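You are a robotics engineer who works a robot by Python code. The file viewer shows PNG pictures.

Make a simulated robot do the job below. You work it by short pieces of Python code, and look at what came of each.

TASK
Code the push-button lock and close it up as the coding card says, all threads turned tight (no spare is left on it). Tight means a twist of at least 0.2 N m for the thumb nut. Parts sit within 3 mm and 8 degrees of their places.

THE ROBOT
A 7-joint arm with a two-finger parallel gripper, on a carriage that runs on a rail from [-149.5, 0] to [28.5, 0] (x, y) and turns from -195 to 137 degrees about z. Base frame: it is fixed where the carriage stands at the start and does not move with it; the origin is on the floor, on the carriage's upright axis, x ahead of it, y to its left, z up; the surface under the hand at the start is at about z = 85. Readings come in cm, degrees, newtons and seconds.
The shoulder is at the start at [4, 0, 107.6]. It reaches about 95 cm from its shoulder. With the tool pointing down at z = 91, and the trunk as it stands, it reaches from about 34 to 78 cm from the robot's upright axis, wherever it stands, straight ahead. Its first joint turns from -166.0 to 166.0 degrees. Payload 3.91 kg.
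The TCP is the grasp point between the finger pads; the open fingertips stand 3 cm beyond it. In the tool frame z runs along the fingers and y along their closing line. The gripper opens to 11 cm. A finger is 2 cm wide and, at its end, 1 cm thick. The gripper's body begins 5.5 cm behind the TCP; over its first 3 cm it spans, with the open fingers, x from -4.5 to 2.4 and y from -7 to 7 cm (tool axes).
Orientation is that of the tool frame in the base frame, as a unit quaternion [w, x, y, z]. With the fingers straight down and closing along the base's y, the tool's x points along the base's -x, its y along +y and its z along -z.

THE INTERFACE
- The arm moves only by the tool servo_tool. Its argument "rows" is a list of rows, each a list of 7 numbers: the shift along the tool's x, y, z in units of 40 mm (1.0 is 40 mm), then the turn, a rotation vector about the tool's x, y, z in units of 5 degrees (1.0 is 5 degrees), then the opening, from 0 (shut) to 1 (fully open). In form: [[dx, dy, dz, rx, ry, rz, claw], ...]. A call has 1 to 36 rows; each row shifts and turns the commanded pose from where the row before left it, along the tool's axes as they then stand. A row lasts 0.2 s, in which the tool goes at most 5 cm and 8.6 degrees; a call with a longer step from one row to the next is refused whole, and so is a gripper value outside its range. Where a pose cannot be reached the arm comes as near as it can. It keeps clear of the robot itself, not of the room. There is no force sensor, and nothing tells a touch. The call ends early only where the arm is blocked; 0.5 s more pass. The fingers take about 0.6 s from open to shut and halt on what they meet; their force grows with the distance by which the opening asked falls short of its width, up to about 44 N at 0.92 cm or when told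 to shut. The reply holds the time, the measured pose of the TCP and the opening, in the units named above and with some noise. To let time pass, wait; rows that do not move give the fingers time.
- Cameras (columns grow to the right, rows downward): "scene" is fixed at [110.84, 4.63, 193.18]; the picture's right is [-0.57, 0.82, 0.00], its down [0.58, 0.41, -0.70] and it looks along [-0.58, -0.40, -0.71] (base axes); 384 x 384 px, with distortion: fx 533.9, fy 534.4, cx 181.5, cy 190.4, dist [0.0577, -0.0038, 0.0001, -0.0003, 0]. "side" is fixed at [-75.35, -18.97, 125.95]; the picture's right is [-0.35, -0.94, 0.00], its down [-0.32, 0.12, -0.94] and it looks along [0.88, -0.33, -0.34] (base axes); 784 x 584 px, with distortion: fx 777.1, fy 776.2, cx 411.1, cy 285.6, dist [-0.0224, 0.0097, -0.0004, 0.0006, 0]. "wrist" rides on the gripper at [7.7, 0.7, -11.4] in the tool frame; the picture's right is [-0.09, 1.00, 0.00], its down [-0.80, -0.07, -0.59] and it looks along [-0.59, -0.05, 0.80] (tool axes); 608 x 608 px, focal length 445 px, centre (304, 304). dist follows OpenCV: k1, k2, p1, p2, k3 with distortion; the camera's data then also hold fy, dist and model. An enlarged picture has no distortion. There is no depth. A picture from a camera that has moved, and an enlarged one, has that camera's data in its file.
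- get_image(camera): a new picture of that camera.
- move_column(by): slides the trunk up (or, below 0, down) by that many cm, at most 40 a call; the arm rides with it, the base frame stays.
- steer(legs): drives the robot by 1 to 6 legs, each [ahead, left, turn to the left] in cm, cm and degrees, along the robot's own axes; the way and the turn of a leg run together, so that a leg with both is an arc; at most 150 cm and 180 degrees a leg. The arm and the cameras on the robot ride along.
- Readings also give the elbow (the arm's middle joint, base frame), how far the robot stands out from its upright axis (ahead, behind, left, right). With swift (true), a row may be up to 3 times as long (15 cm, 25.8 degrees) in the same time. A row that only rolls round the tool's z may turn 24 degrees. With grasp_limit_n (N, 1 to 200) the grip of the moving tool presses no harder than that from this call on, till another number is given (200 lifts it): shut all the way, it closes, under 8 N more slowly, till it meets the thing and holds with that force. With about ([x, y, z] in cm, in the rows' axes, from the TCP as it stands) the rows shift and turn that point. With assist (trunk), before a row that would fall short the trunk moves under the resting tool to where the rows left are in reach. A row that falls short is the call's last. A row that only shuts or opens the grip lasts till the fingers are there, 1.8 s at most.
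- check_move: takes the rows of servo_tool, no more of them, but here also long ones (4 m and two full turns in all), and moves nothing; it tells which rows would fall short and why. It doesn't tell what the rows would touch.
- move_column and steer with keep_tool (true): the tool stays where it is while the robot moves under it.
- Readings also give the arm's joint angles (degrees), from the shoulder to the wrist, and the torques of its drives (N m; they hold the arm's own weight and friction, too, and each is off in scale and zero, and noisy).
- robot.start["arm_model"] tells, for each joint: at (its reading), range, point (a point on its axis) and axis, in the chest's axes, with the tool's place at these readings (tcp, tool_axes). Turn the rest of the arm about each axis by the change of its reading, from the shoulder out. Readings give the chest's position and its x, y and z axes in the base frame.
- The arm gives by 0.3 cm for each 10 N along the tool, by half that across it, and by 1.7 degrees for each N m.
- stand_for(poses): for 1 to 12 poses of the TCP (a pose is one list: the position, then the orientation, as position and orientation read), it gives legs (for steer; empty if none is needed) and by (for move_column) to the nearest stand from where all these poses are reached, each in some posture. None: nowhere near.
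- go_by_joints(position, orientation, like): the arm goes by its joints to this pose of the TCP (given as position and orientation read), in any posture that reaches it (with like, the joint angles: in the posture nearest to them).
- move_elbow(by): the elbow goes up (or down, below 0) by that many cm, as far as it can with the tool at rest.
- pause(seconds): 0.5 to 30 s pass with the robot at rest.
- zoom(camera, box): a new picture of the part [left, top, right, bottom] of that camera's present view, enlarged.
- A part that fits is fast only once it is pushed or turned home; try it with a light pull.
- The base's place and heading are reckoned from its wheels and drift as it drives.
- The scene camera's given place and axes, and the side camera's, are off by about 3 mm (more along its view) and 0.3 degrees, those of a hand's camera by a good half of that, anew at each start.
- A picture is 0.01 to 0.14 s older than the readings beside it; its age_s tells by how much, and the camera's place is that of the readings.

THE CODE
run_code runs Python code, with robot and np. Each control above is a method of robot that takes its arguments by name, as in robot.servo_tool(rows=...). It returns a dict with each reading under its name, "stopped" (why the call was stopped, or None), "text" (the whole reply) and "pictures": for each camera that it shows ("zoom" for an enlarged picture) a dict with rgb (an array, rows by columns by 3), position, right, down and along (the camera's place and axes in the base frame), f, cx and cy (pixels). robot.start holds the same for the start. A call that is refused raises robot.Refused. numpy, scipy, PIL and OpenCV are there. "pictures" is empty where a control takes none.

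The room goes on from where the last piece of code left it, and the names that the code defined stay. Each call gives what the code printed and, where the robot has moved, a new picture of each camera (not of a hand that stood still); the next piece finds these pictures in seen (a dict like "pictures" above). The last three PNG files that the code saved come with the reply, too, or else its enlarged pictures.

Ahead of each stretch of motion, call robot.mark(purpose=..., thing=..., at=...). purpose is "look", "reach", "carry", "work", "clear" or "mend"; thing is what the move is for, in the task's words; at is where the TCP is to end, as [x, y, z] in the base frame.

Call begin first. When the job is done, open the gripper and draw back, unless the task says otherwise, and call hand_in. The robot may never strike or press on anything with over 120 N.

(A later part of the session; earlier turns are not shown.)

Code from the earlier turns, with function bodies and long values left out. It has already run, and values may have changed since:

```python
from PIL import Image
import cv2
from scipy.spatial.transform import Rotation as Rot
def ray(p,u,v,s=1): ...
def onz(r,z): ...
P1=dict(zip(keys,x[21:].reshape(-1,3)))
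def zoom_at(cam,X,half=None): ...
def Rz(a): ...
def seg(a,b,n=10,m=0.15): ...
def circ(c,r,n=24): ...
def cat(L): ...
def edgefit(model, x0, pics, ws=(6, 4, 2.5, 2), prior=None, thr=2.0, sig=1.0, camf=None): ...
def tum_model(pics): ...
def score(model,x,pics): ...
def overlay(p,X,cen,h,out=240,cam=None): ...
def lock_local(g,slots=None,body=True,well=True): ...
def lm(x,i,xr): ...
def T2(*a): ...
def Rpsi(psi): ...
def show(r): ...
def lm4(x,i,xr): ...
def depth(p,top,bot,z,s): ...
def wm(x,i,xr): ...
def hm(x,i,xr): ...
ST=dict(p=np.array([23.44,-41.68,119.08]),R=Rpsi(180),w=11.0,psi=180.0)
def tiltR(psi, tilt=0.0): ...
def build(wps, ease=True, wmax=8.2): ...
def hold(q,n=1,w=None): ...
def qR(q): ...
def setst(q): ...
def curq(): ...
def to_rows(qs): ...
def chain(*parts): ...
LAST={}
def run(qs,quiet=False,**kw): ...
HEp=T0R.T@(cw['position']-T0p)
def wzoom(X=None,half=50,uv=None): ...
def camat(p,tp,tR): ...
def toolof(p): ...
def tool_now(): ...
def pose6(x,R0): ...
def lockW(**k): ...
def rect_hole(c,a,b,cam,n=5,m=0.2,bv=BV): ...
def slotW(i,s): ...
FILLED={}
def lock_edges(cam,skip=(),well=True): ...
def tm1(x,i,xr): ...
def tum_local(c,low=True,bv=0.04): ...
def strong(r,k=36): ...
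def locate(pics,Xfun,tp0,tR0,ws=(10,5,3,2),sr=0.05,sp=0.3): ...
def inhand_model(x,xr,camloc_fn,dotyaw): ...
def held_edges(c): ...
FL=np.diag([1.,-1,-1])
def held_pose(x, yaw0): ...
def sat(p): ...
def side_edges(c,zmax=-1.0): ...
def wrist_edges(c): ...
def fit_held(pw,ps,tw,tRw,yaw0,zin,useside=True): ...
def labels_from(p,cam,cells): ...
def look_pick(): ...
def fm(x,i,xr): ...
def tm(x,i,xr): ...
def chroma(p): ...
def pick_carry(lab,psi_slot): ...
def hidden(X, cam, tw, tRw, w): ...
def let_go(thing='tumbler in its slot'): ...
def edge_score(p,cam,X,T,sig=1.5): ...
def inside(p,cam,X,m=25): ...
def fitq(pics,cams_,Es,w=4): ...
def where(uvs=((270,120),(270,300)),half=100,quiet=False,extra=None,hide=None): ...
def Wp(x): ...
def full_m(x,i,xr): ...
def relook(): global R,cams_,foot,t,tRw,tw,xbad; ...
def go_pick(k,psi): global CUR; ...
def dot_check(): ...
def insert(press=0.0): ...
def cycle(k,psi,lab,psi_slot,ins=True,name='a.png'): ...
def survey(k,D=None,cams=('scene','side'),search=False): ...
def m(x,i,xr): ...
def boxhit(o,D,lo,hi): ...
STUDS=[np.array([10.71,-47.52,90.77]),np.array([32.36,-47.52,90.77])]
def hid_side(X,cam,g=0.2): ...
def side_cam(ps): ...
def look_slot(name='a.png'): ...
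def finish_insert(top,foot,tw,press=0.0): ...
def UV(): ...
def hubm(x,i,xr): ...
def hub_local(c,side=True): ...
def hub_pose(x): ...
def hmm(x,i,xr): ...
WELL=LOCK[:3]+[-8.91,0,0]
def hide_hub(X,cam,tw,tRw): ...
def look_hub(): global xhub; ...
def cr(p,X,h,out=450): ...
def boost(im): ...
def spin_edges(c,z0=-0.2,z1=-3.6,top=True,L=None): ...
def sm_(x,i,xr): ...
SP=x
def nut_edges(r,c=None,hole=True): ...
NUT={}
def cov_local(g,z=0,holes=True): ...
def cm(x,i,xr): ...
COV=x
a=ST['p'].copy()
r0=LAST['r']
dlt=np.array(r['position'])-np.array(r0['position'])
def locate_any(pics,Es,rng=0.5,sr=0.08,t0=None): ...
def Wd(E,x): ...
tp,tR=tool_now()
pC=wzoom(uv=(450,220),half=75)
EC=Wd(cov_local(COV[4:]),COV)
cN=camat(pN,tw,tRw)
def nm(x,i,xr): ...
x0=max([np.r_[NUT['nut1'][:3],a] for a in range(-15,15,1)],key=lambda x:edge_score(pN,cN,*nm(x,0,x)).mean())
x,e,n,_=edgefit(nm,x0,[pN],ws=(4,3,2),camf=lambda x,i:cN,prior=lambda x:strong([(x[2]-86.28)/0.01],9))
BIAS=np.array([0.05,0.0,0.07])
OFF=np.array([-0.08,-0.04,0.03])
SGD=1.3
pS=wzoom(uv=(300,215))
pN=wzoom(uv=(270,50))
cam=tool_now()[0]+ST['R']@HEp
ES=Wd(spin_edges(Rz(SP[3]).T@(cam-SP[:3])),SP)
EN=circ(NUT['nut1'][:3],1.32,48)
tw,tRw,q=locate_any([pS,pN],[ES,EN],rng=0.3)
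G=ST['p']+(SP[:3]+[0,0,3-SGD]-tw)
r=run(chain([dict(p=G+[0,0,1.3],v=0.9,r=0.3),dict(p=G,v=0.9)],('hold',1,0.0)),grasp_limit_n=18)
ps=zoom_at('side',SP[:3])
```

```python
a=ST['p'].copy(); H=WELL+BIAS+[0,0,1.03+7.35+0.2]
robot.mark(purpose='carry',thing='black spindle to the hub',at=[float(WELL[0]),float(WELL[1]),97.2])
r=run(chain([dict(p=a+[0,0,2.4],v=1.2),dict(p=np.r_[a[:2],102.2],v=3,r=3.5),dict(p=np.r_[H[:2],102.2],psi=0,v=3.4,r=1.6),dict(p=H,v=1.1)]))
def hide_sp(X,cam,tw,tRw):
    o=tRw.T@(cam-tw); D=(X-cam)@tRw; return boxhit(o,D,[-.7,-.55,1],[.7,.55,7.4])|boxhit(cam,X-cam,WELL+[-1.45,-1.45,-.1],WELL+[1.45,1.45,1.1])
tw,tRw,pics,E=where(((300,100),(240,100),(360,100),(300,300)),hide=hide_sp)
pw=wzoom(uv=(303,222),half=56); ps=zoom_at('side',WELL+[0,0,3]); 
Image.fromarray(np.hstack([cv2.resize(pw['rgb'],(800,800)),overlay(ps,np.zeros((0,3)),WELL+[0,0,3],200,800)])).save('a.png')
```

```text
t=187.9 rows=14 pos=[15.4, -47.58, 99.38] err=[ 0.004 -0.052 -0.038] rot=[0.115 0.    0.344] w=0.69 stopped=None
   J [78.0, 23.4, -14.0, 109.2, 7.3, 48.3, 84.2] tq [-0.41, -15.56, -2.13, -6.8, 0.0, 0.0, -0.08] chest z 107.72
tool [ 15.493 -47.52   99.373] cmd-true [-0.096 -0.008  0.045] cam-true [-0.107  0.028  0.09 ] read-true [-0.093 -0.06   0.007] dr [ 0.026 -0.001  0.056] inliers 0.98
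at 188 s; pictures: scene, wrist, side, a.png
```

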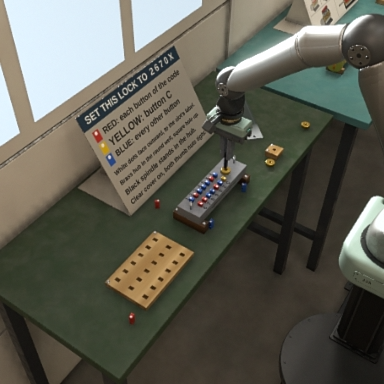

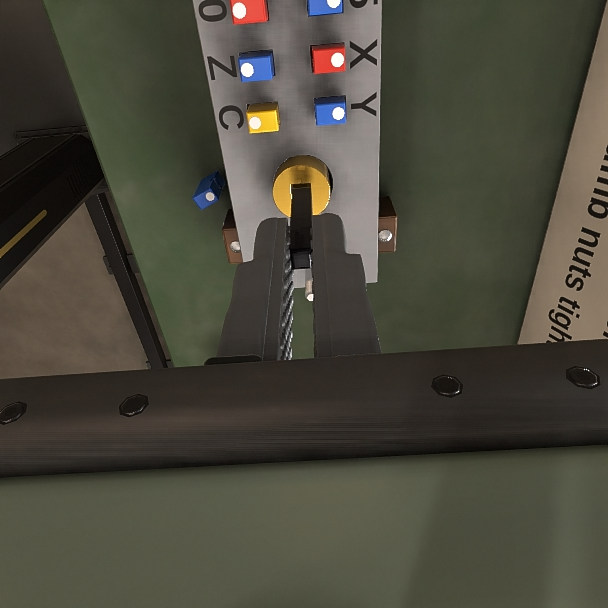

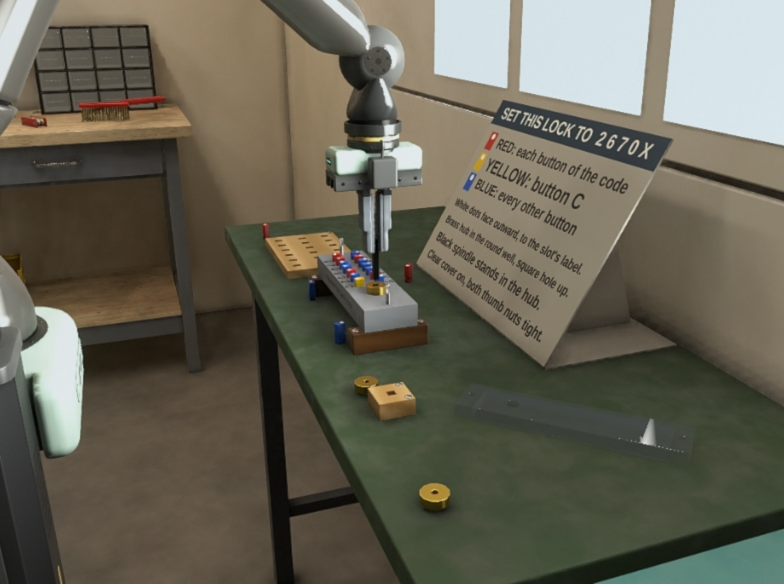

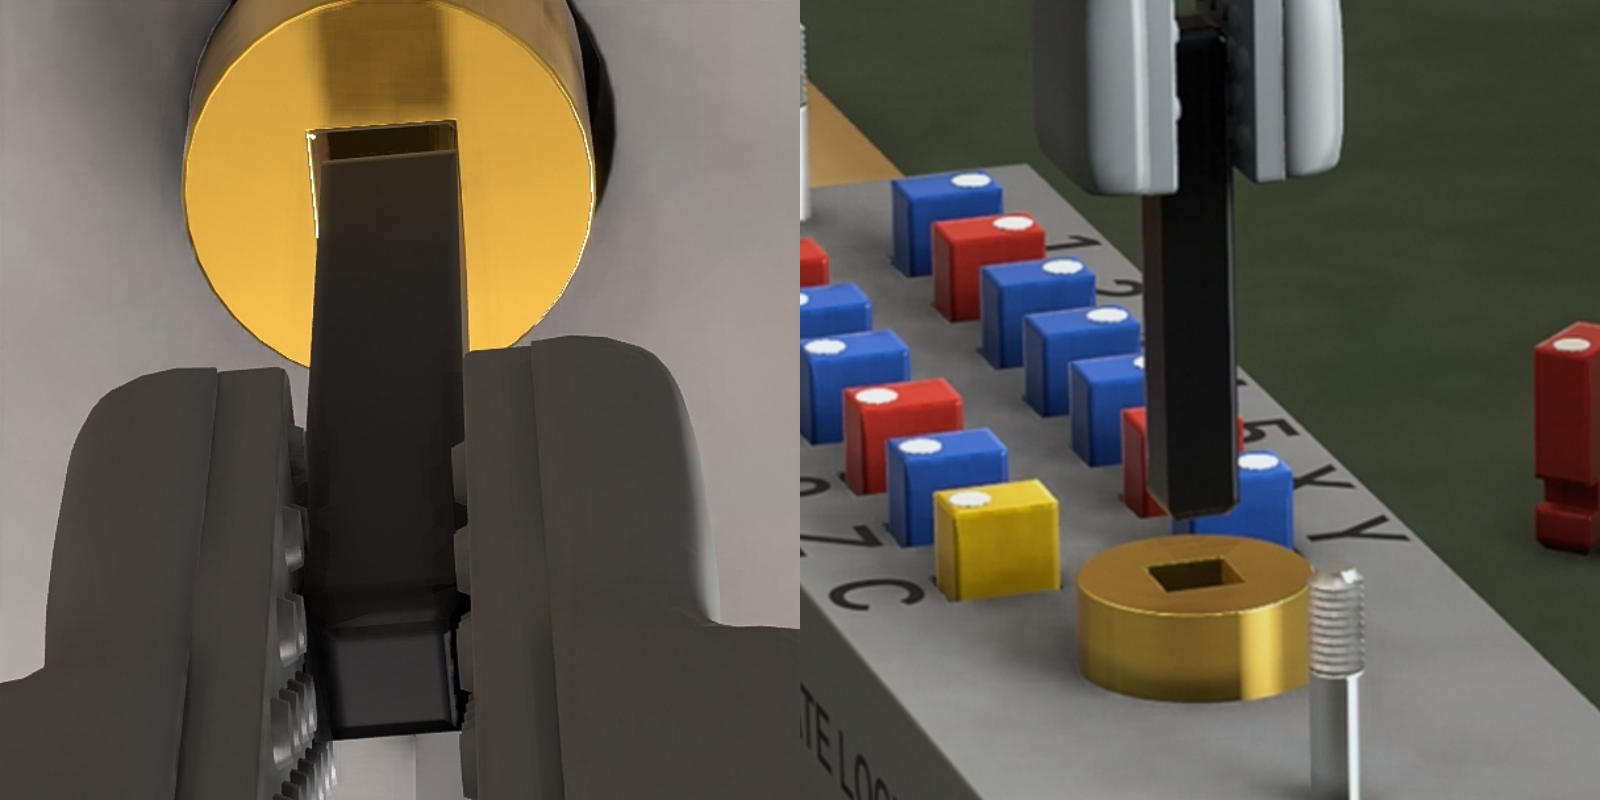

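```python
def look_spin(x0=None,hub0=None):
    tw,tRw,pics,E=where(((300,100),(240,100),(360,100),(300,300)),hide=hide_sp)
    pw=wzoom(uv=(303,222),half=56); ph=wzoom(uv=(303,190)); ps=zoom_at('side',WELL+[0,0,3]); cs_=side_cam(ps)[0]
    cams_=[camat(ph,tw,tRw),cs_]
    def hm2(x,i,xr):
        X,T=circ((0,0,0),1.29,60); a=0.46; cs=[(a,a,0),(-a,a,0),(-a,-a,0),(a,-a,0)]
        if i==0: k=X[:,0]>-0.7; out=[(X[k],T[k]),seg(cs[3],cs[0],16)]
        else: k=(X[:,0]<0.3)&(X[:,1]>-0.9); out=[(X[k],T[k])]+[seg(cs[j],cs[(j+1)%4],8) for j in range(3)]
        return Wd(cat(out),x)
    xb,e,n,_=edgefit(hm2,np.r_[WELL+[0.03,0.05,1.02],0] if hub0 is None else hub0,[ph,ps],ws=(8,5,3,2),camf=lambda x,i:cams_[i]); print('hub-well',xb[:3]-WELL,xb[3],round(e,2))
    im=[overlay(ph,hm2(xb,0,xb)[0],xb[:3],250,500,cams_[0])]; ims=hm2(xb,1,xb)[0]
    cams_=[camat(pw,tw,tRw),cs_]
    def W(x):
        t,R=held_pose(x,0); return tw+tRw@t,tRw@R
    def m(x,i,xr):
        t,R=W(xr); c=R.T@(cams_[i]['position']-t); L=x[6]
        if i==0: X,T=cat([seg((-.4,-.3,-.1),(-.4,.3,-.1),16,0),seg((.4,-.3,-L+.12),(.4,.3,-L+.12),20,0)]+[seg((.4,s*.4,-2.8),(.4,s*.4,-4.7),20,0) for s in(1,-1)])
        else: X,T=cat([spin_edges(c,-2.0,-5.2,top=False,L=L),seg((.3,-.2,0),(.3,.15,0),10,0)])
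        t,R=W(x); return X@R.T+t,T@R.T
    if x0 is None: x0=max([np.array([a,0.01,z,0,0,0,L]) for a in np.arange(-.3,.31,.02) for z in np.arange(1.2,1.7,.04) for L in(5.4,5.5,5.6)],key=lambda x:sum(edge_score(p,cams_[i],*m(x,i,x)).mean() for i,p in enumerate((pw,ps))))
    x,e,n,_=edgefit(m,x0,[pw,ps],ws=(6,4,3,2),camf=lambda x,i:cams_[i],prior=lambda x:strong([x[3]/0.7,x[4]/0.7,x[5]/1,(x[6]-5.5)/0.05],9),thr=1.2)
    t,R=W(x); foot=t-x[6]*R[:,2]; yaw=np.degrees(np.arctan2(R[1,0],R[0,0])); print(x,round(e,2),'foot-hub',foot-xb[:3],'axis',R[:,2],'yaw',yaw-xb[3])
    Image.fromarray(np.hstack(im+[overlay(pw,m(x,0,x)[0],t-[0,0,2.5],300,500,cams_[0]),overlay(ps,np.vstack([m(x,1,x)[0],ims]),WELL+[0,0,3.8],200,500,cs_)])).save('a.png')
    return x,xb,foot,yaw
xs,xb,foot,yaw=look_spin()
```

```text
tool [ 15.493 -47.52   99.373] cmd-true [-0.096 -0.008  0.045] cam-true [-0.107  0.028  0.091] read-true [-0.093 -0.06   0.007] dr [ 0.026 -0.001  0.055] inliers 0.99
hub-well [-0.015  0.074  0.99 ] -0.581419587295498 0.37
[ 0.054  0.008  1.54  -0.044 -0.307  0.218  5.539] 0.31 foot-hub [ 0.152 -0.049  0.536] axis [ 0.01  -0.003  1.   ] yaw 0.6695289187570379
at 188 s; pictures: a.png
```

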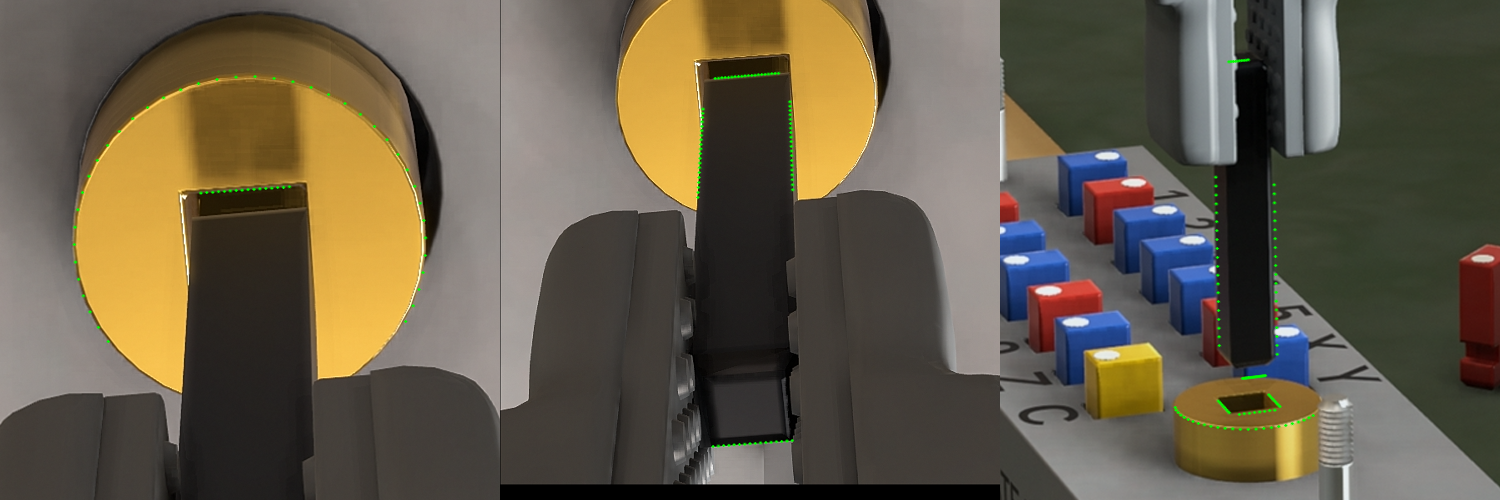

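```python
import inspect
SPL=5.3
def look_spin(x0,hub0,L0=SPL):
    tw,tRw,pics,E=where(((300,100),(240,100),(360,100),(300,300)),hide=hide_sp)
    pw=wzoom(uv=(303,222),half=56); ph=wzoom(uv=(303,190)); ps=zoom_at('side',WELL+[0,0,3]); cs_=side_cam(ps)[0]
    cams_=[camat(ph,tw,tRw),cs_]
    def hm2(x,i,xr):
        X,T=circ((0,0,0),1.29,60); a=0.47; cs=[(a,a,0),(-a,a,0),(-a,-a,0),(a,-a,0)]
        if i==0: k=X[:,0]>-0.3; out=[(X[k],T[k])]
        else: k=(X[:,0]<0.3)&(X[:,1]>-0.9); out=[(X[k],T[k])]
        return Wd(cat(out),np.r_[x,hub0[3]])
    xb,e,n,_=edgefit(hm2,hub0[:3],[ph,ps],ws=(8,5,3,2),camf=lambda x,i:cams_[i]); print('hub-well',xb[:3]-WELL,round(e,2))
    im=[overlay(ph,hm2(xb,0,xb)[0],xb[:3],250,500,cams_[0])]; ims=hm2(xb,1,xb)[0]; xb=np.r_[xb,hub0[3]]
    cams_=[camat(pw,tw,tRw),cs_]
    def W(x):
        t,R=held_pose(x,0); return tw+tRw@t,tRw@R
    def m(x,i,xr):
        t,R=W(xr); c=R.T@(cams_[i]['position']-t); L=x[6]; free=(t[2]-xr[6]>xb[2]+0.4)
        if i==0: X,T=cat([seg((-.4,-.3,-.1),(-.4,.3,-.1),16,0)]+([seg((.4,-.3,-L+.12),(.4,.3,-L+.12),20,0)] if free else [])+[seg((.4,s*.4,-2.8),(.4,s*.4,-3.6),20,0) for s in(1,-1)])
        else: X,T=cat([spin_edges(c,-2.0,-5.0 if free else -3.5,top=False,L=L if free else None),seg((.3,-.2,0),(.3,.15,0),10,0)])
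        t,R=W(x); return X@R.T+t,T@R.T
    x,e,n,_=edgefit(m,x0,[pw,ps],ws=(6,4,3,2),camf=lambda x,i:cams_[i],prior=lambda x:strong([x[3]/0.7,(x[4]-x0[4])/0.7,x[5]/1,(x[6]-L0)/0.05],9),thr=1.2)
    t,R=W(x); foot=t-x[6]*R[:,2]; yaw=np.degrees(np.arctan2(R[1,0],R[0,0])); print(x,round(e,2),'foot-hub',foot-xb[:3],'axis',R[:,2],'yaw',yaw-xb[3])
    Image.fromarray(np.hstack(im+[overlay(pw,m(x,0,x)[0],t-[0,0,2.5],300,500,cams_[0]),overlay(ps,np.vstack([m(x,1,x)[0],ims]),WELL+[0,0,3.8],200,500,cs_)])).save('a.png')
    return x,xb,foot,yaw
xs,xb,foot,yaw=look_spin(np.array([0.05,0.01,1.54,0,0.5,0.2,5.3]),xb)
```

```text
tool [ 15.493 -47.52   99.373] cmd-true [-0.096 -0.008  0.045] cam-true [-0.107  0.028  0.091] read-true [-0.093 -0.06   0.007] dr [ 0.026 -0.001  0.056] inliers 0.98
hub-well [-0.016  0.074  0.987] 0.33
[ 0.123  0.021  1.429  0.073 -0.268  0.279  5.467] 0.21 foot-hub [ 0.226 -0.052  0.721] axis [ 0.009 -0.005  1.   ] yaw 0.6090472534911485
at 188 s; pictures: a.png
```

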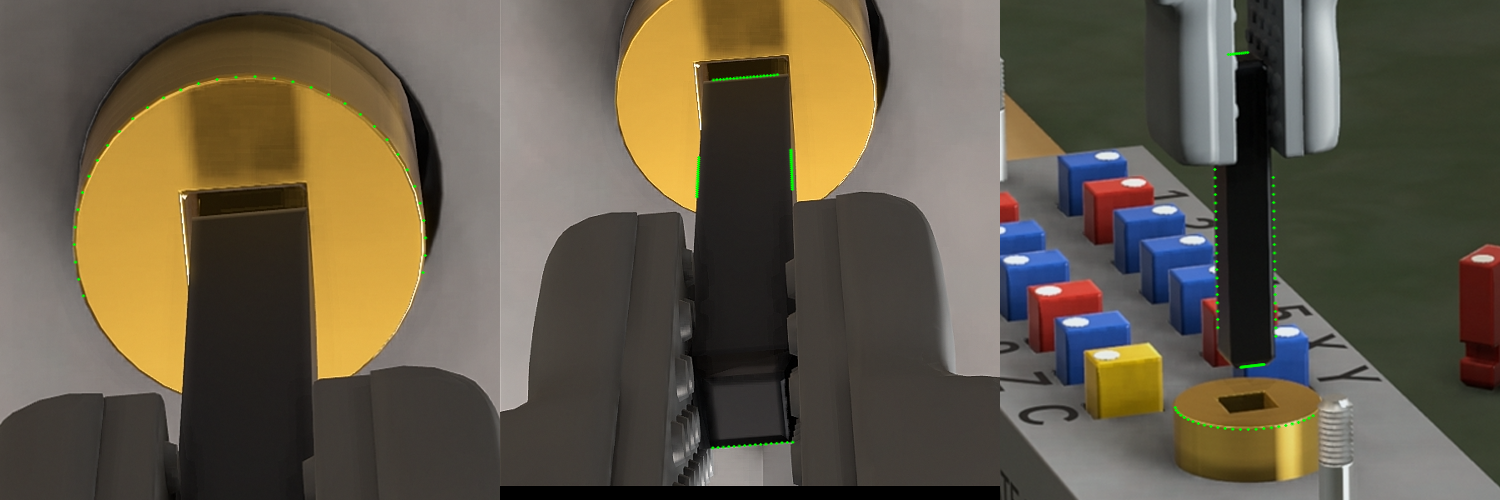

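```python
robot.mark(purpose='carry',thing='black spindle into the hub',at=[float(v) for v in ST['p']+[-0.22,0.05,-2.3]])
a=curq(); qs=[]
for f,z in((0.8,0.15),(1,0.4),(1,0.7),(1,0.98)):
    q=a.copy(); q[:3]+=[-0.225*f,0.055*f,-z]; q[3]-=0.6*f; qs.append(q)
r=run(qs); xs2,xb,foot,yaw=look_spin(xs,xb,xs[6])
```

```text
t=189.0 rows=4 pos=[15.19, -47.39, 98.46] err=[0.019 0.083 0.022] rot=[0.115 0.114 0.371] w=0.69 stopped=None
   J [78.2, 24.1, -14.1, 109.9, 7.8, 47.0, 84.0] tq [-0.33, -15.78, -1.99, -6.26, -0.07, 0.03, -0.17] chest z 107.72
tool [ 15.289 -47.415  98.442] cmd-true [-0.118 -0.058 -0.004] cam-true [-0.102 -0.059  0.013] read-true [-0.099  0.025  0.018] dr [ 0.025 -0.002  0.029] inliers 0.97
hub-well [0.    0.073 1.032] 0.34
[ 0.118  0.009  1.438 -0.162 -0.024  0.122  5.467] 0.14 foot-hub [ 0.023  0.036 -0.263] axis [ 0.006 -0.     1.   ] yaw 0.28648230039142186
at 189 s; pictures: scene, wrist, side, a.png
```

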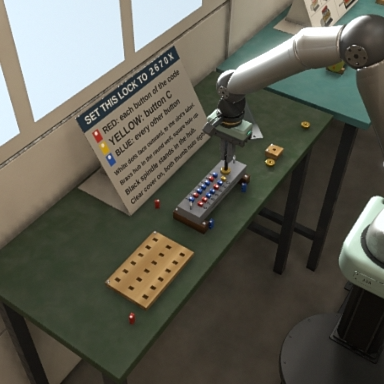

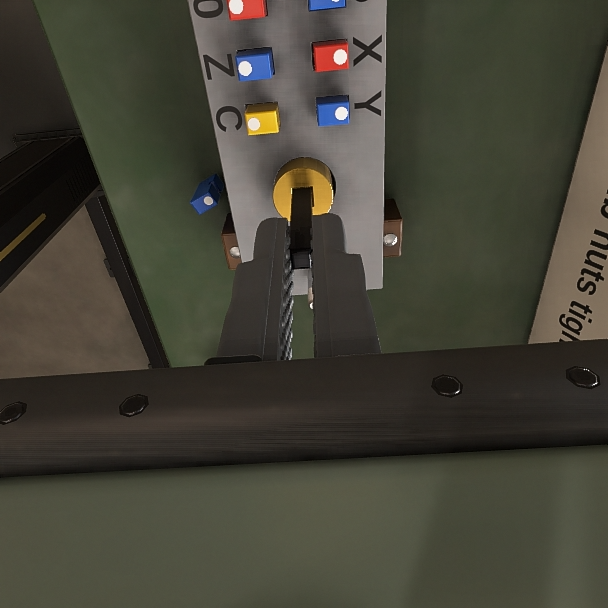

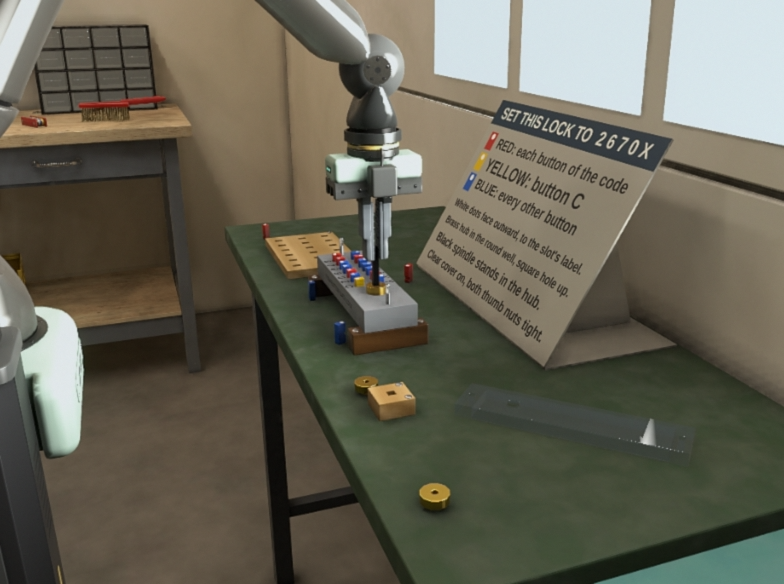

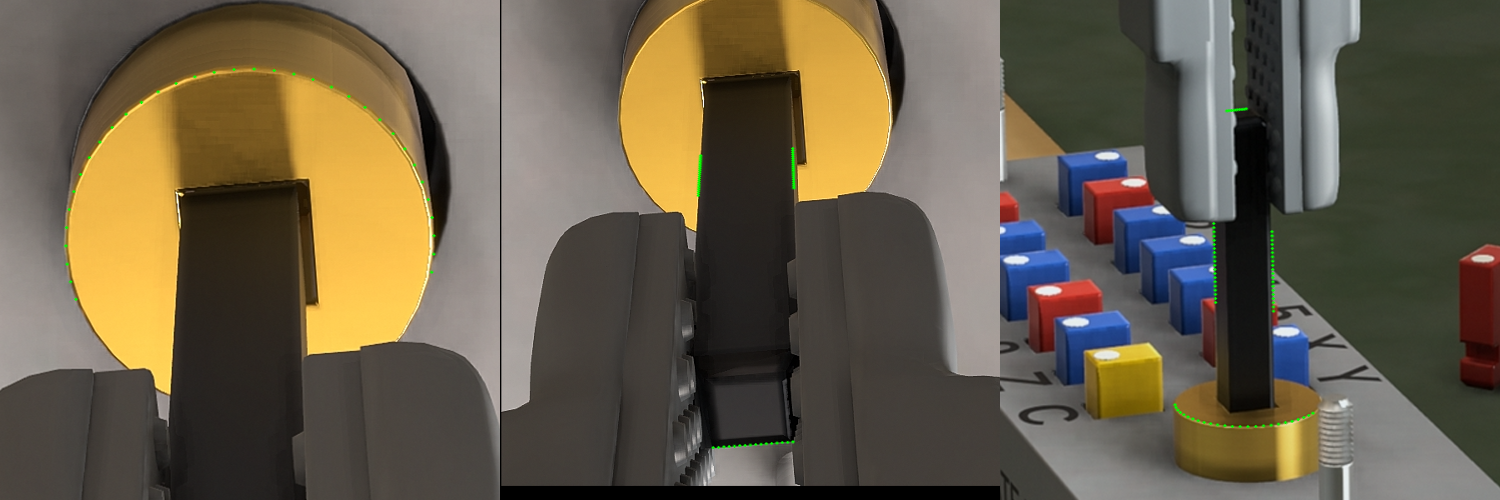

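```python
a=curq(); qs=[]
for f,z in((0.7,0.35),(1,0.9),(1,1.36)):
    q=a.copy(); q[:3]+=[-0.02*f,-0.09*f,-z]; qs.append(q)
r=run(qs); xs2,xb,foot,yaw=look_spin(xs,xb,xs[6])
```

```text
t=190.1 rows=3 pos=[15.04, -47.51, 97.16] err=[-0.111  0.053  0.082] rot=[0.001 0.115 0.256] w=0.69 stopped=None
   J [78.4, 25.5, -14.0, 110.3, 8.3, 45.2, 83.6] tq [-0.77, -14.26, -2.06, -5.44, 0.0, -0.01, -0.11] chest z 107.72
tool [ 15.253 -47.511  97.103] cmd-true [-0.101 -0.052 -0.025] cam-true [0.014 0.039 0.138] read-true [-0.213  0.001  0.057] dr [ 0.025  0.003 -0.009] inliers 0.96
hub-well [-0.007  0.005  1.03 ] 0.41
[0.046 0.128 1.46  0.939 8.997 0.512 5.467] 0.38 foot-hub [ 0.792 -0.019 -1.557] axis [-0.153 -0.017  0.988] yaw -0.19300764949323423
at 190 s; pictures: scene, wrist, side, a.png
```

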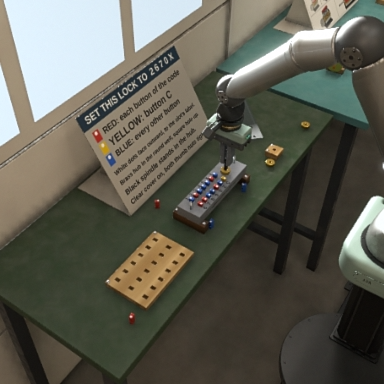

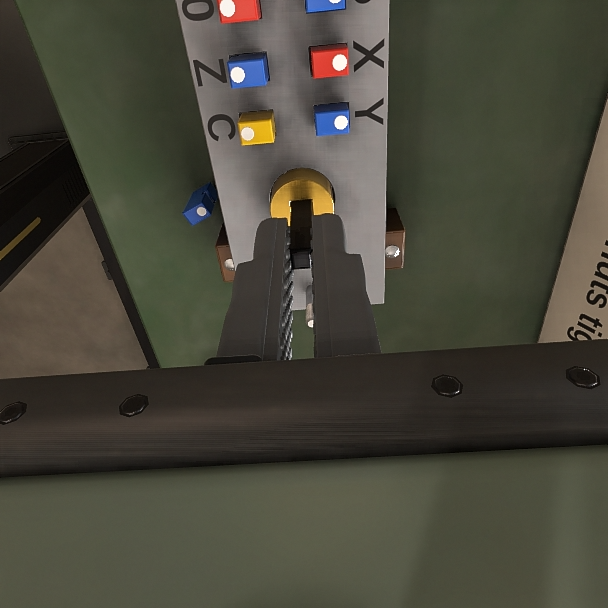

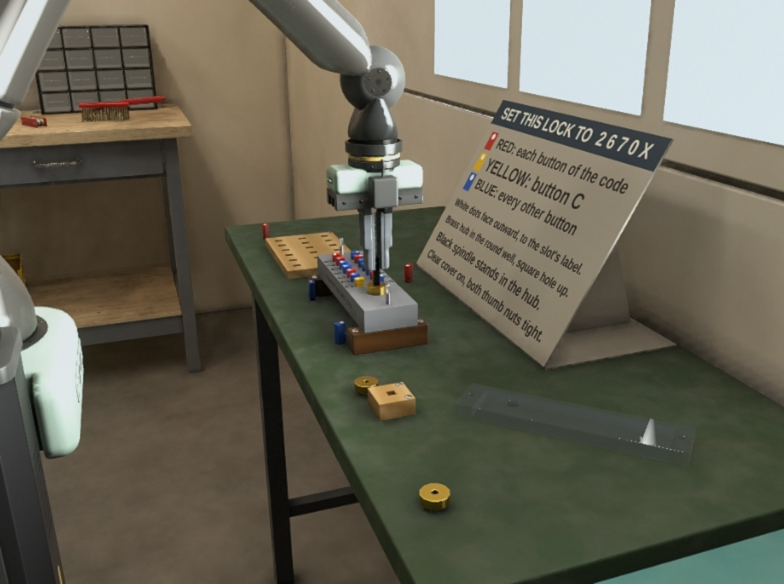

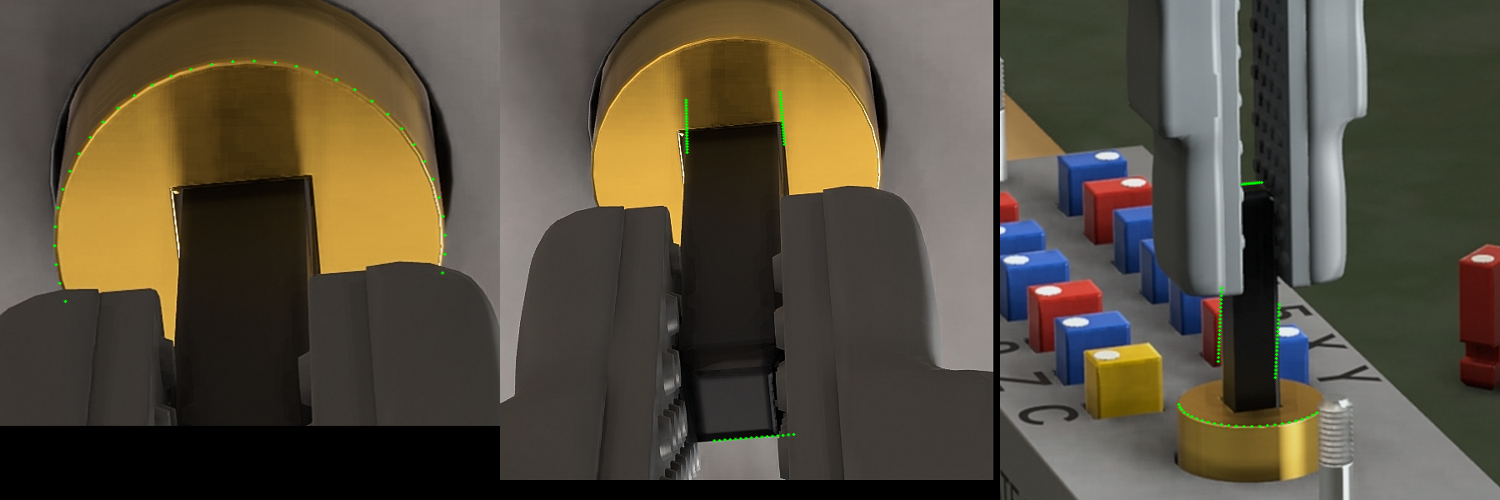

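```python
OPEN=1.7; let_go('black spindle in the hub')
CG=4.2; COV[2]=86.48; CGP=COV[:3]+Rz(COV[3])@[CG,0,0]; BIAS=np.array([-0.05,-0.03,0.05]); a=ST['p'].copy()
ZC=84.98+0.28+3
robot.mark(purpose='reach',thing='clear cover',at=[float(CGP[0]),float(CGP[1]),ZC])
qs=chain([dict(p=np.r_[a[:2],100.6],v=1.4,r=1.2),dict(p=np.r_[a[0]-8,a[1]-1,100.6],psi=12,w=3,v=3.6,r=4),dict(p=np.r_[CGP[:2]+BIAS[:2],96],psi=45,w=6.3,v=3.8,r=3),dict(p=np.r_[CGP[:2]+BIAS[:2],90.6],v=2)])
print(len(qs),robot.check_move(rows=to_rows(qs))['text']); r=run(qs)
def cov_edges(x0=-9,x1=11.5,z=0,holes=True,end=True):
    out=[seg((x0,s*2.6,z),(x1,s*2.6,z),60,0) for s in(1,-1)]
    if end: out.append(seg((11.84,2.4,z),(11.84,-2.4,z),24,0))
    if holes: out+=[circ((10.85,0,z),0.36,30),circ((6.23,0,z),0.72,40)]
    return cat(out)
ps=zoom_at('side',WELL+[0,0,3]); Image.fromarray(ps['rgb']).save('a.png')
```

```text
14 every row is in reach
t=194.0 rows=14 pos=[-12.25, -55.71, 90.35] err=[ 0.013 -0.179 -0.25 ] rot=[ 0.237 -0.274  0.539] w=6.31 stopped=None
   J [112.6, 49.0, -5.8, 78.6, 5.6, 53.0, 15.0] tq [-0.64, -22.88, -1.23, -6.83, -0.1, 0.04, -0.08] chest z 107.71
at 194 s; pictures: scene, wrist, side, a.png
```

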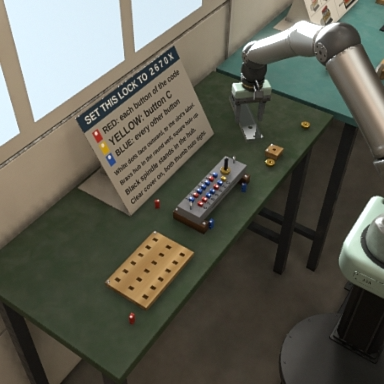

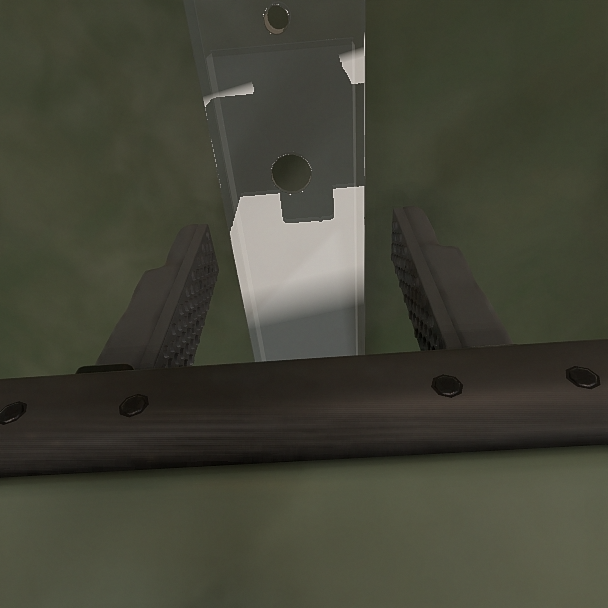

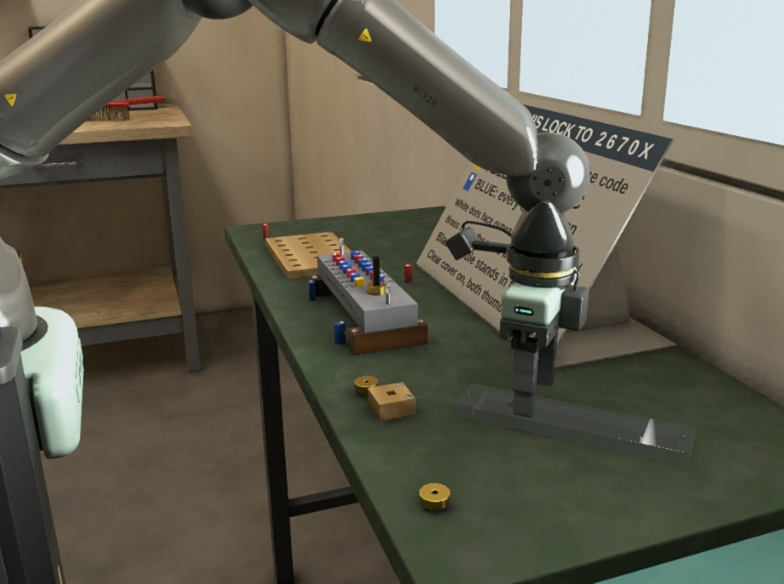

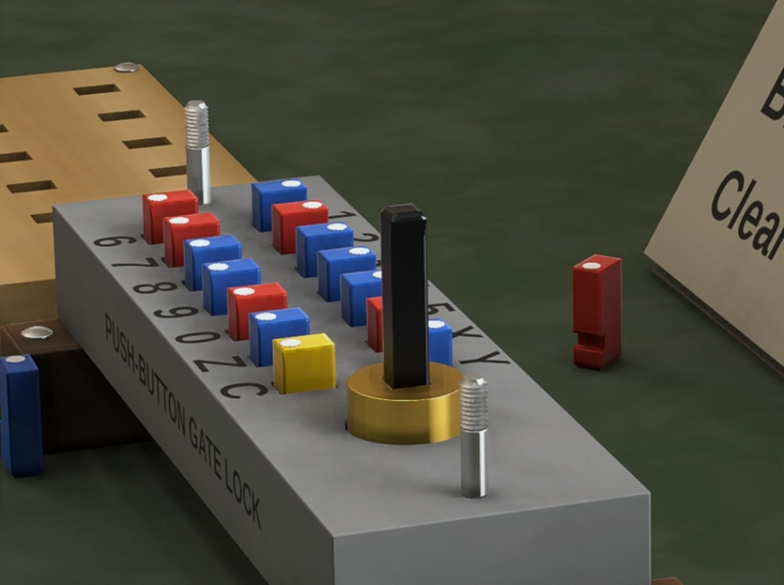

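```python
def cov_pics():
    return [wzoom(uv=(276,50),half=50),wzoom(uv=(296,200),half=100),wzoom(uv=(276,90),half=110),wzoom(uv=(306,310),half=90)]
pics=cov_pics(); E=Wd(cov_edges(),COV)
tw,tRw,q=locate_any(pics,[E]*4,rng=0.4,sr=0.15)
Image.fromarray(np.hstack([overlay(p,E[0],onz(ray(camat(p,tw,tRw),304,304),86.48),304,400,camat(p,tw,tRw)) for p in pics])).save('a.png')
print('psi true',np.degrees(np.arctan2(tRw[1,0],tRw[0,0])),'tilt',tRw[:,2],'cover in tool',tRw.T@(CGP-tw))
```

```text
tool [-12.124 -55.702  90.619] cmd-true [-0.138  0.171 -0.019] cam-true [ 0.026 -0.074 -0.067] read-true [-0.126 -0.008 -0.269] dr [-0.08   0.09   0.015] inliers 0.59
psi true 45.582179952597535 tilt [ 0.001 -0.    -1.   ] cover in tool [ 0.078 -0.207  4.139]
at 194 s; pictures: a.png
```

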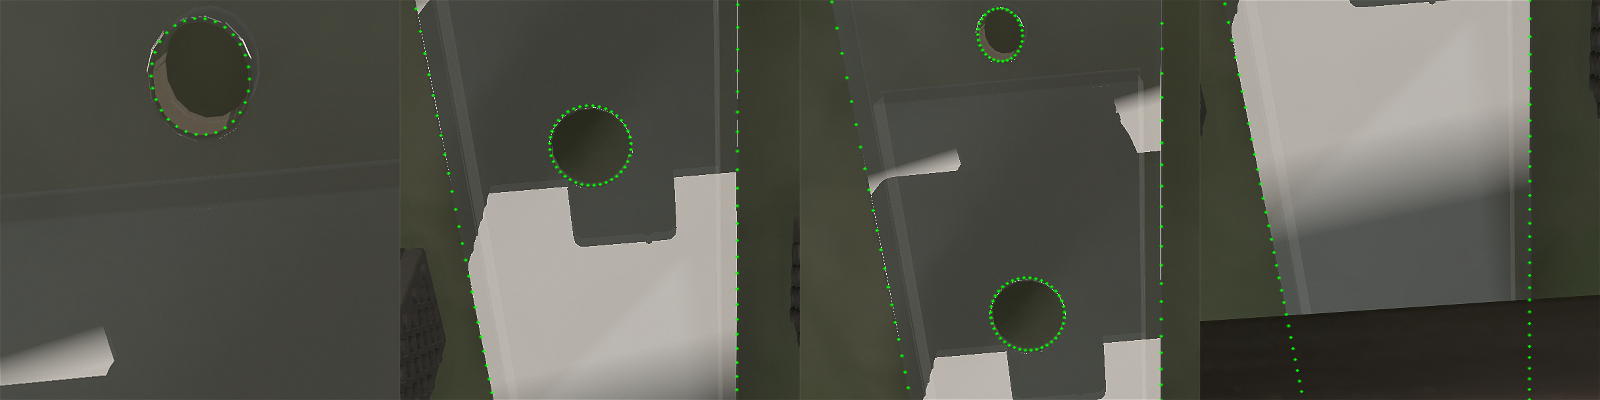

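```python
d=CGP-tw; G=ST['p']+[d[0],d[1],-2.26]
r=run(chain([dict(p=G+[0,0,1.3],psi=44.45,v=0.9,r=0.3),dict(p=G,v=0.9)],('hold',1,0.0)),grasp_limit_n=32)
def cov_pose(x): return x[:3],Rot.from_rotvec(x[3:6],degrees=True).as_matrix()@FL
def fit_cover(x0,sz=0.03,sr=0.15,pics=None,ws=(10,5,3,2)):
    pics=pics or [wzoom(uv=(276,50),half=50),wzoom(uv=(296,200),half=100),wzoom(uv=(276,110),half=110),wzoom(uv=(306,310),half=90)]
    cs0=[camat(p,np.zeros(3),np.eye(3)) for p in pics]
    X,T=cov_edges(); k=(np.abs(X[:,1])<2)|(X[:,0]>CG+1.3)|(X[:,0]<CG-4.0); E=(X[k],T[k])
    def m(x,i,xr):
        t,R=cov_pose(x); return E[0]@R.T+t,E[1]@R.T
    x,e,n,_=edgefit(m,x0,pics,ws=ws,camf=lambda x,i:cs0[i],prior=lambda x:strong([(x[2]-x0[2])/sz,(x[3]-x0[3])/sr,(x[4]-x0[4])/sr],16),thr=1.0)
    t,R=cov_pose(x); print('cover in hand',x,round(e,2),'inl',round(fitq(pics,cs0,[m(x,0,x)]*len(pics)),2),'h1',t+R@[10.85,0,0],'h2',t+R@[-10.85,0,0])
    im=np.hstack([overlay(p,m(x,0,x)[0],onz(ray(c,304,304),x[2]),304,400,c) for p,c in zip(pics,cs0)]); return x,im
tp,tR=tool_now(); print(tp,tR[:,2])
xc,im=fit_cover(np.array([-CG,0,1.8,0,0,0]),sz=0.1,ws=(14,8,4,2)); Image.fromarray(im).save('a.png')
ps=zoom_at('side',CGP); Image.fromarray(ps['rgb']).save('b.png')
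```

```text
t=196.2 rows=5 pos=[-12.2, -55.52, 88.22] err=[ 0.151 -0.189 -0.12 ] rot=[-0.149  0.063  0.472] w=5.14 stopped=None
   J [112.4, 50.5, -6.0, 79.7, 6.0, 50.0, 15.2] tq [-0.8, -22.26, -1.98, -6.48, -0.13, 0.14, -0.1] chest z 107.71
[-12.308 -55.557  88.25 ] [-0.005 -0.002 -1.   ]
cover in hand [-4.277  0.005  1.822 -0.067 -0.195  0.015] 0.51 inl 0.56 h1 [6.573 0.008 1.859] h2 [-15.126   0.003   1.785]
at 196 s; pictures: scene, wrist, side, a.png, b.png
```

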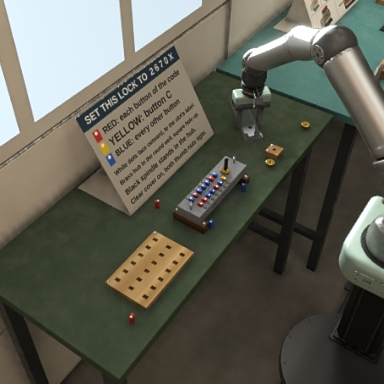

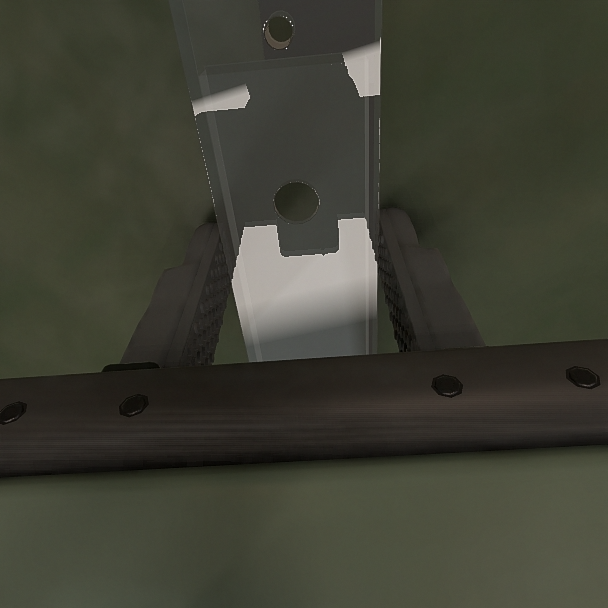

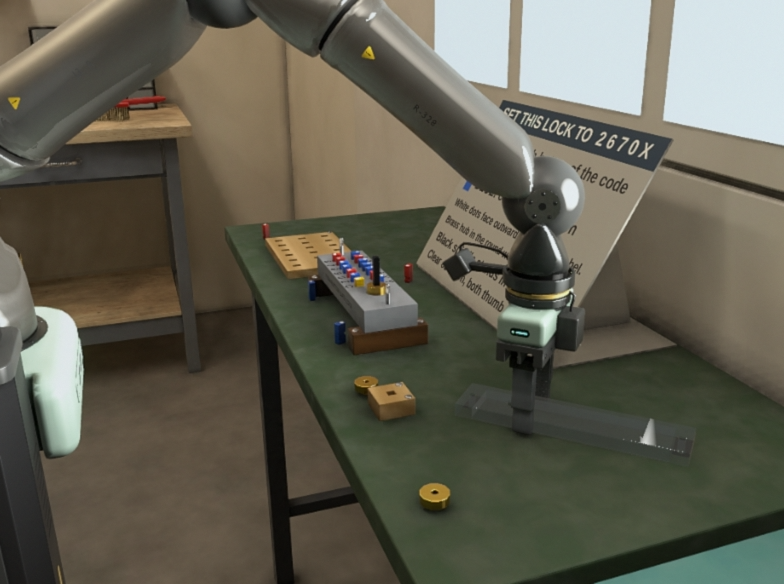

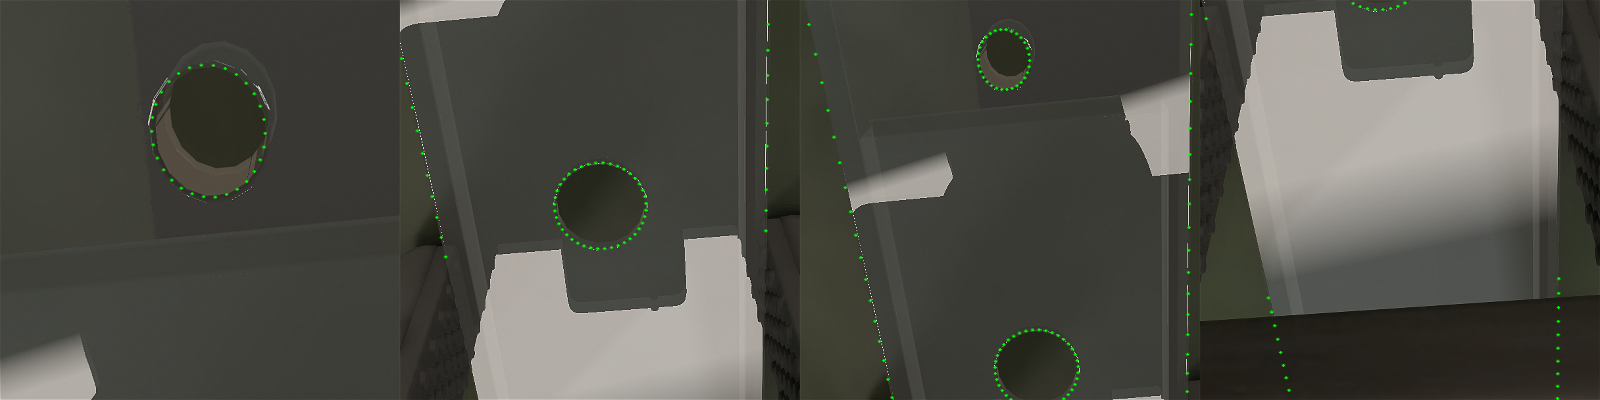

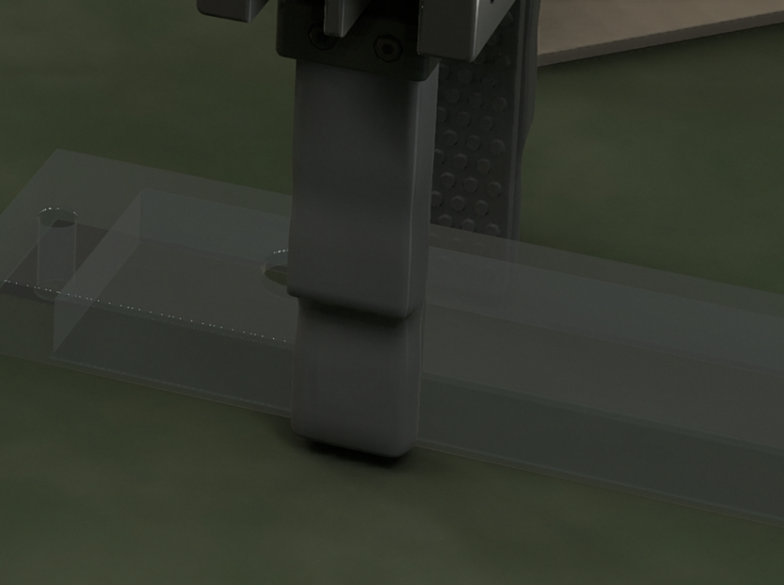

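```python
a=ST['p'].copy(); MID=0.5*(STUDS[0]+STUDS[1]); H=np.array([MID[0]+xc[0],MID[1],99.6])+[-0.05,-0.03,0.03]
qs=chain([dict(p=a+[0,0,1.2],v=0.8),dict(p=np.r_[a[:2],95.0],v=2.4,r=3),dict(p=[-5,-46.5,101.3],psi=72,v=3,r=4),dict(p=np.r_[H[:2],101.3],psi=179.7,v=3,r=1.0),dict(p=H,v=0.9)])
cs=np.array([[xc[0]+u,v,3.3] for u in(-11.9,11.9) for v in(-2.6,2.6)]); cl=[]
for q in qs:
    P=q[:3]+cs@qR(q).T; cl.append(min((p[1]+62.5+0.551*(p[2]-85))*0.876 if p[0]>-6 else 99 for p in P))
print(len(qs),'least room to the card',min(cl),robot.check_move(rows=to_rows(qs))['text']); assert min(cl)>3
robot.mark(purpose='carry',thing='clear cover onto the lock',at=[float(H[0]),float(H[1]),94.1])
r=run(qs)
```

```text
24 least room to the card 5.24697694963207 every row is in reach
t=201.4 rows=24 pos=[17.23, -47.4, 99.55] err=[ 0.022  0.15  -0.08 ] rot=[-0.    -0.115  0.185] w=5.14 stopped=None
   J [107.9, 24.4, 25.2, 109.0, -13.3, 49.4, -75.6] tq [0.07, -15.85, 1.09, -6.61, 0.03, -0.04, -0.01] chest z 107.45
at 201 s; pictures: scene, wrist, side
```

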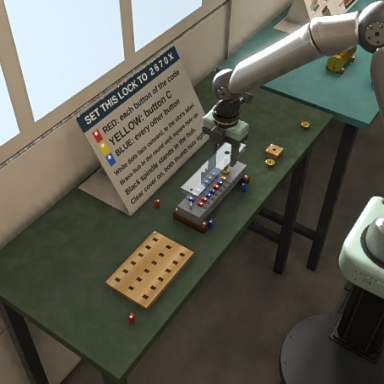

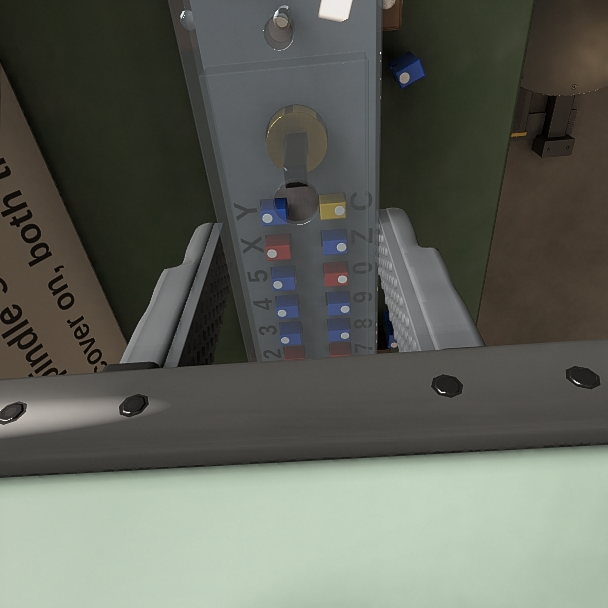

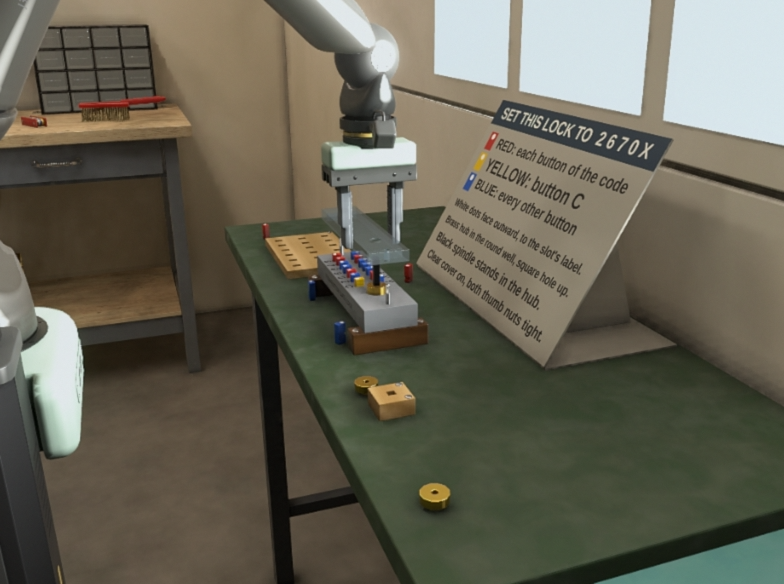

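```python
STUDS=[np.array([10.70,-47.527,90.77]),np.array([32.39,-47.529,90.77])]
def hidden(X,cam,tw,tRw,w):
    hid=np.zeros(len(X),bool); o=tRw.T@(cam-tw); D=(X-cam)@tRw
    for s in(1,-1):
        hid|=boxhit(o,D,[-1.15,min(s*(w/2-.05),s*(w/2+1.3)),0],[1.15,max(s*(w/2-.05),s*(w/2+1.3)),3.1])|boxhit(o,D,[-1.2,min(s*(w/2-.05),s*(w/2+1.8)),-6],[1.2,max(s*(w/2-.05),s*(w/2+1.8)),0.2])
    hid|=boxhit(o,D,[-4.5,-8,-9],[2.5,8,-5.4])|boxhit(cam,X-cam,WELL+[-1.5,-1.5,-.1],WELL+[1.5,1.5,1.1])|boxhit(cam,X-cam,WELL+[-.5,-.5,0],WELL+[.5,.5,5])
    for (i,s) in FILLED:
        c=slotW(i,s); hid|=boxhit(cam,X-cam,c+[-.52,-.72,0.01],c+[.52,.72,1.1])
    return hid
def look_cover(refit=True):
    global xc
    tw,tRw,pics,E=where(((250,240),(355,240),(260,320),(355,320)),half=60)
    # second pass with the yaw free
    tw,tRw,dr,e,n=locate(pics,lambda i:E,tw,tRw,ws=(3,2),sr=0.12); print('  refined',tw,dr)
    if refit: xc2,im=fit_cover(xc,sz=0.02,sr=0.05,ws=(5,3,2))
    t,R=cov_pose(xc); t=tw+tRw@t; R=tRw@R
    h1=t+R@[10.85,0,-1.5]; h2=t+R@[-10.85,0,-1.5]; HH=t+R@[6.23,0,-0.3]
    print('h1-studA top',h1-STUDS[0]-[0,0,2.6],'h2-studB top',h2-STUDS[1]-[0,0,2.6],'H-well',HH-WELL,'roll',np.degrees(R[2,1]).round(2))
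    p1=wzoom(uv=(279,50),half=50); p2=wzoom(uv=(296,190),half=50); ps=zoom_at('side',[21,-47.5,t[2]-1.5]); c1=camat(p1,tw,tRw); c2=camat(p2,tw,tRw); cs_=side_cam(ps)[0]
    A=STUDS[0]+[0,0,2.58]; X=np.vstack([circ((10.85,0,0),.36,24)[0]@R.T+t,circ(A,0.18,12)[0],circ((6.23,0,0),.72,24)[0]@R.T+t,circ(STUDS[1]+[0,0,2.58],0.18,12)[0],circ((-10.85,0,0),.36,12)[0]@R.T+t]+[seg(WELL+[u*.3,v*.3,4.88],WELL+[-v*.3,u*.3,4.88],4,0)[0] for u in(1,-1) for v in(1,-1)])
    Xo=np.vstack([seg((u,v,z),(u2,v2,z),12,0)[0]@R.T+t for z in(0,-1.5) for (u,v,u2,v2) in((11.85,2.6,11.85,-2.6),(-11.85,2.6,-11.85,-2.6),(11.85,2.6,-11.85,2.6),(11.85,-2.6,-11.85,-2.6))])
    Image.fromarray(np.hstack([overlay(p1,X,onz(ray(c1,304,250),t[2]),250,500,c1),overlay(p2,X,onz(ray(c2,304,304),t[2]),304,500,c2),overlay(pics[0],E[0],onz(ray(camat(pics[0],tw,tRw),304,304),90.77),304,500,camat(pics[0],tw,tRw))])).save('a.png')
    Image.fromarray(overlay(ps,np.vstack([X,Xo]),[19,-47.5,t[2]-1.5],330,1000,cs_)).save('b.png')
    return h1-STUDS[0]-[0,0,2.6],h2-STUDS[1]-[0,0,2.6],tw,tRw
e1,e2,tw,tRw=look_cover()
```

```text
tool [ 17.272 -47.456  99.621] cmd-true [-0.063 -0.094  0.009] cam-true [-0.218  0.039  0.118] read-true [-0.042  0.056 -0.071] dr [0.034 0.002 0.001] inliers 0.96
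  refined [ 17.271 -47.465  99.622] [0.051 0.004 0.015]
cover in hand [-4.282  0.005  1.769 -0.061 -0.128  0.115] 0.64 inl 0.67 h1 [6.568 0.027 1.793] h2 [-15.132  -0.017   1.745]
h1-studA top [0.017 0.08  2.866] h2-studB top [0.026 0.044 3.029] H-well [-0.019  0.072  6.703] roll -0.03
at 201 s; pictures: a.png, b.png
```

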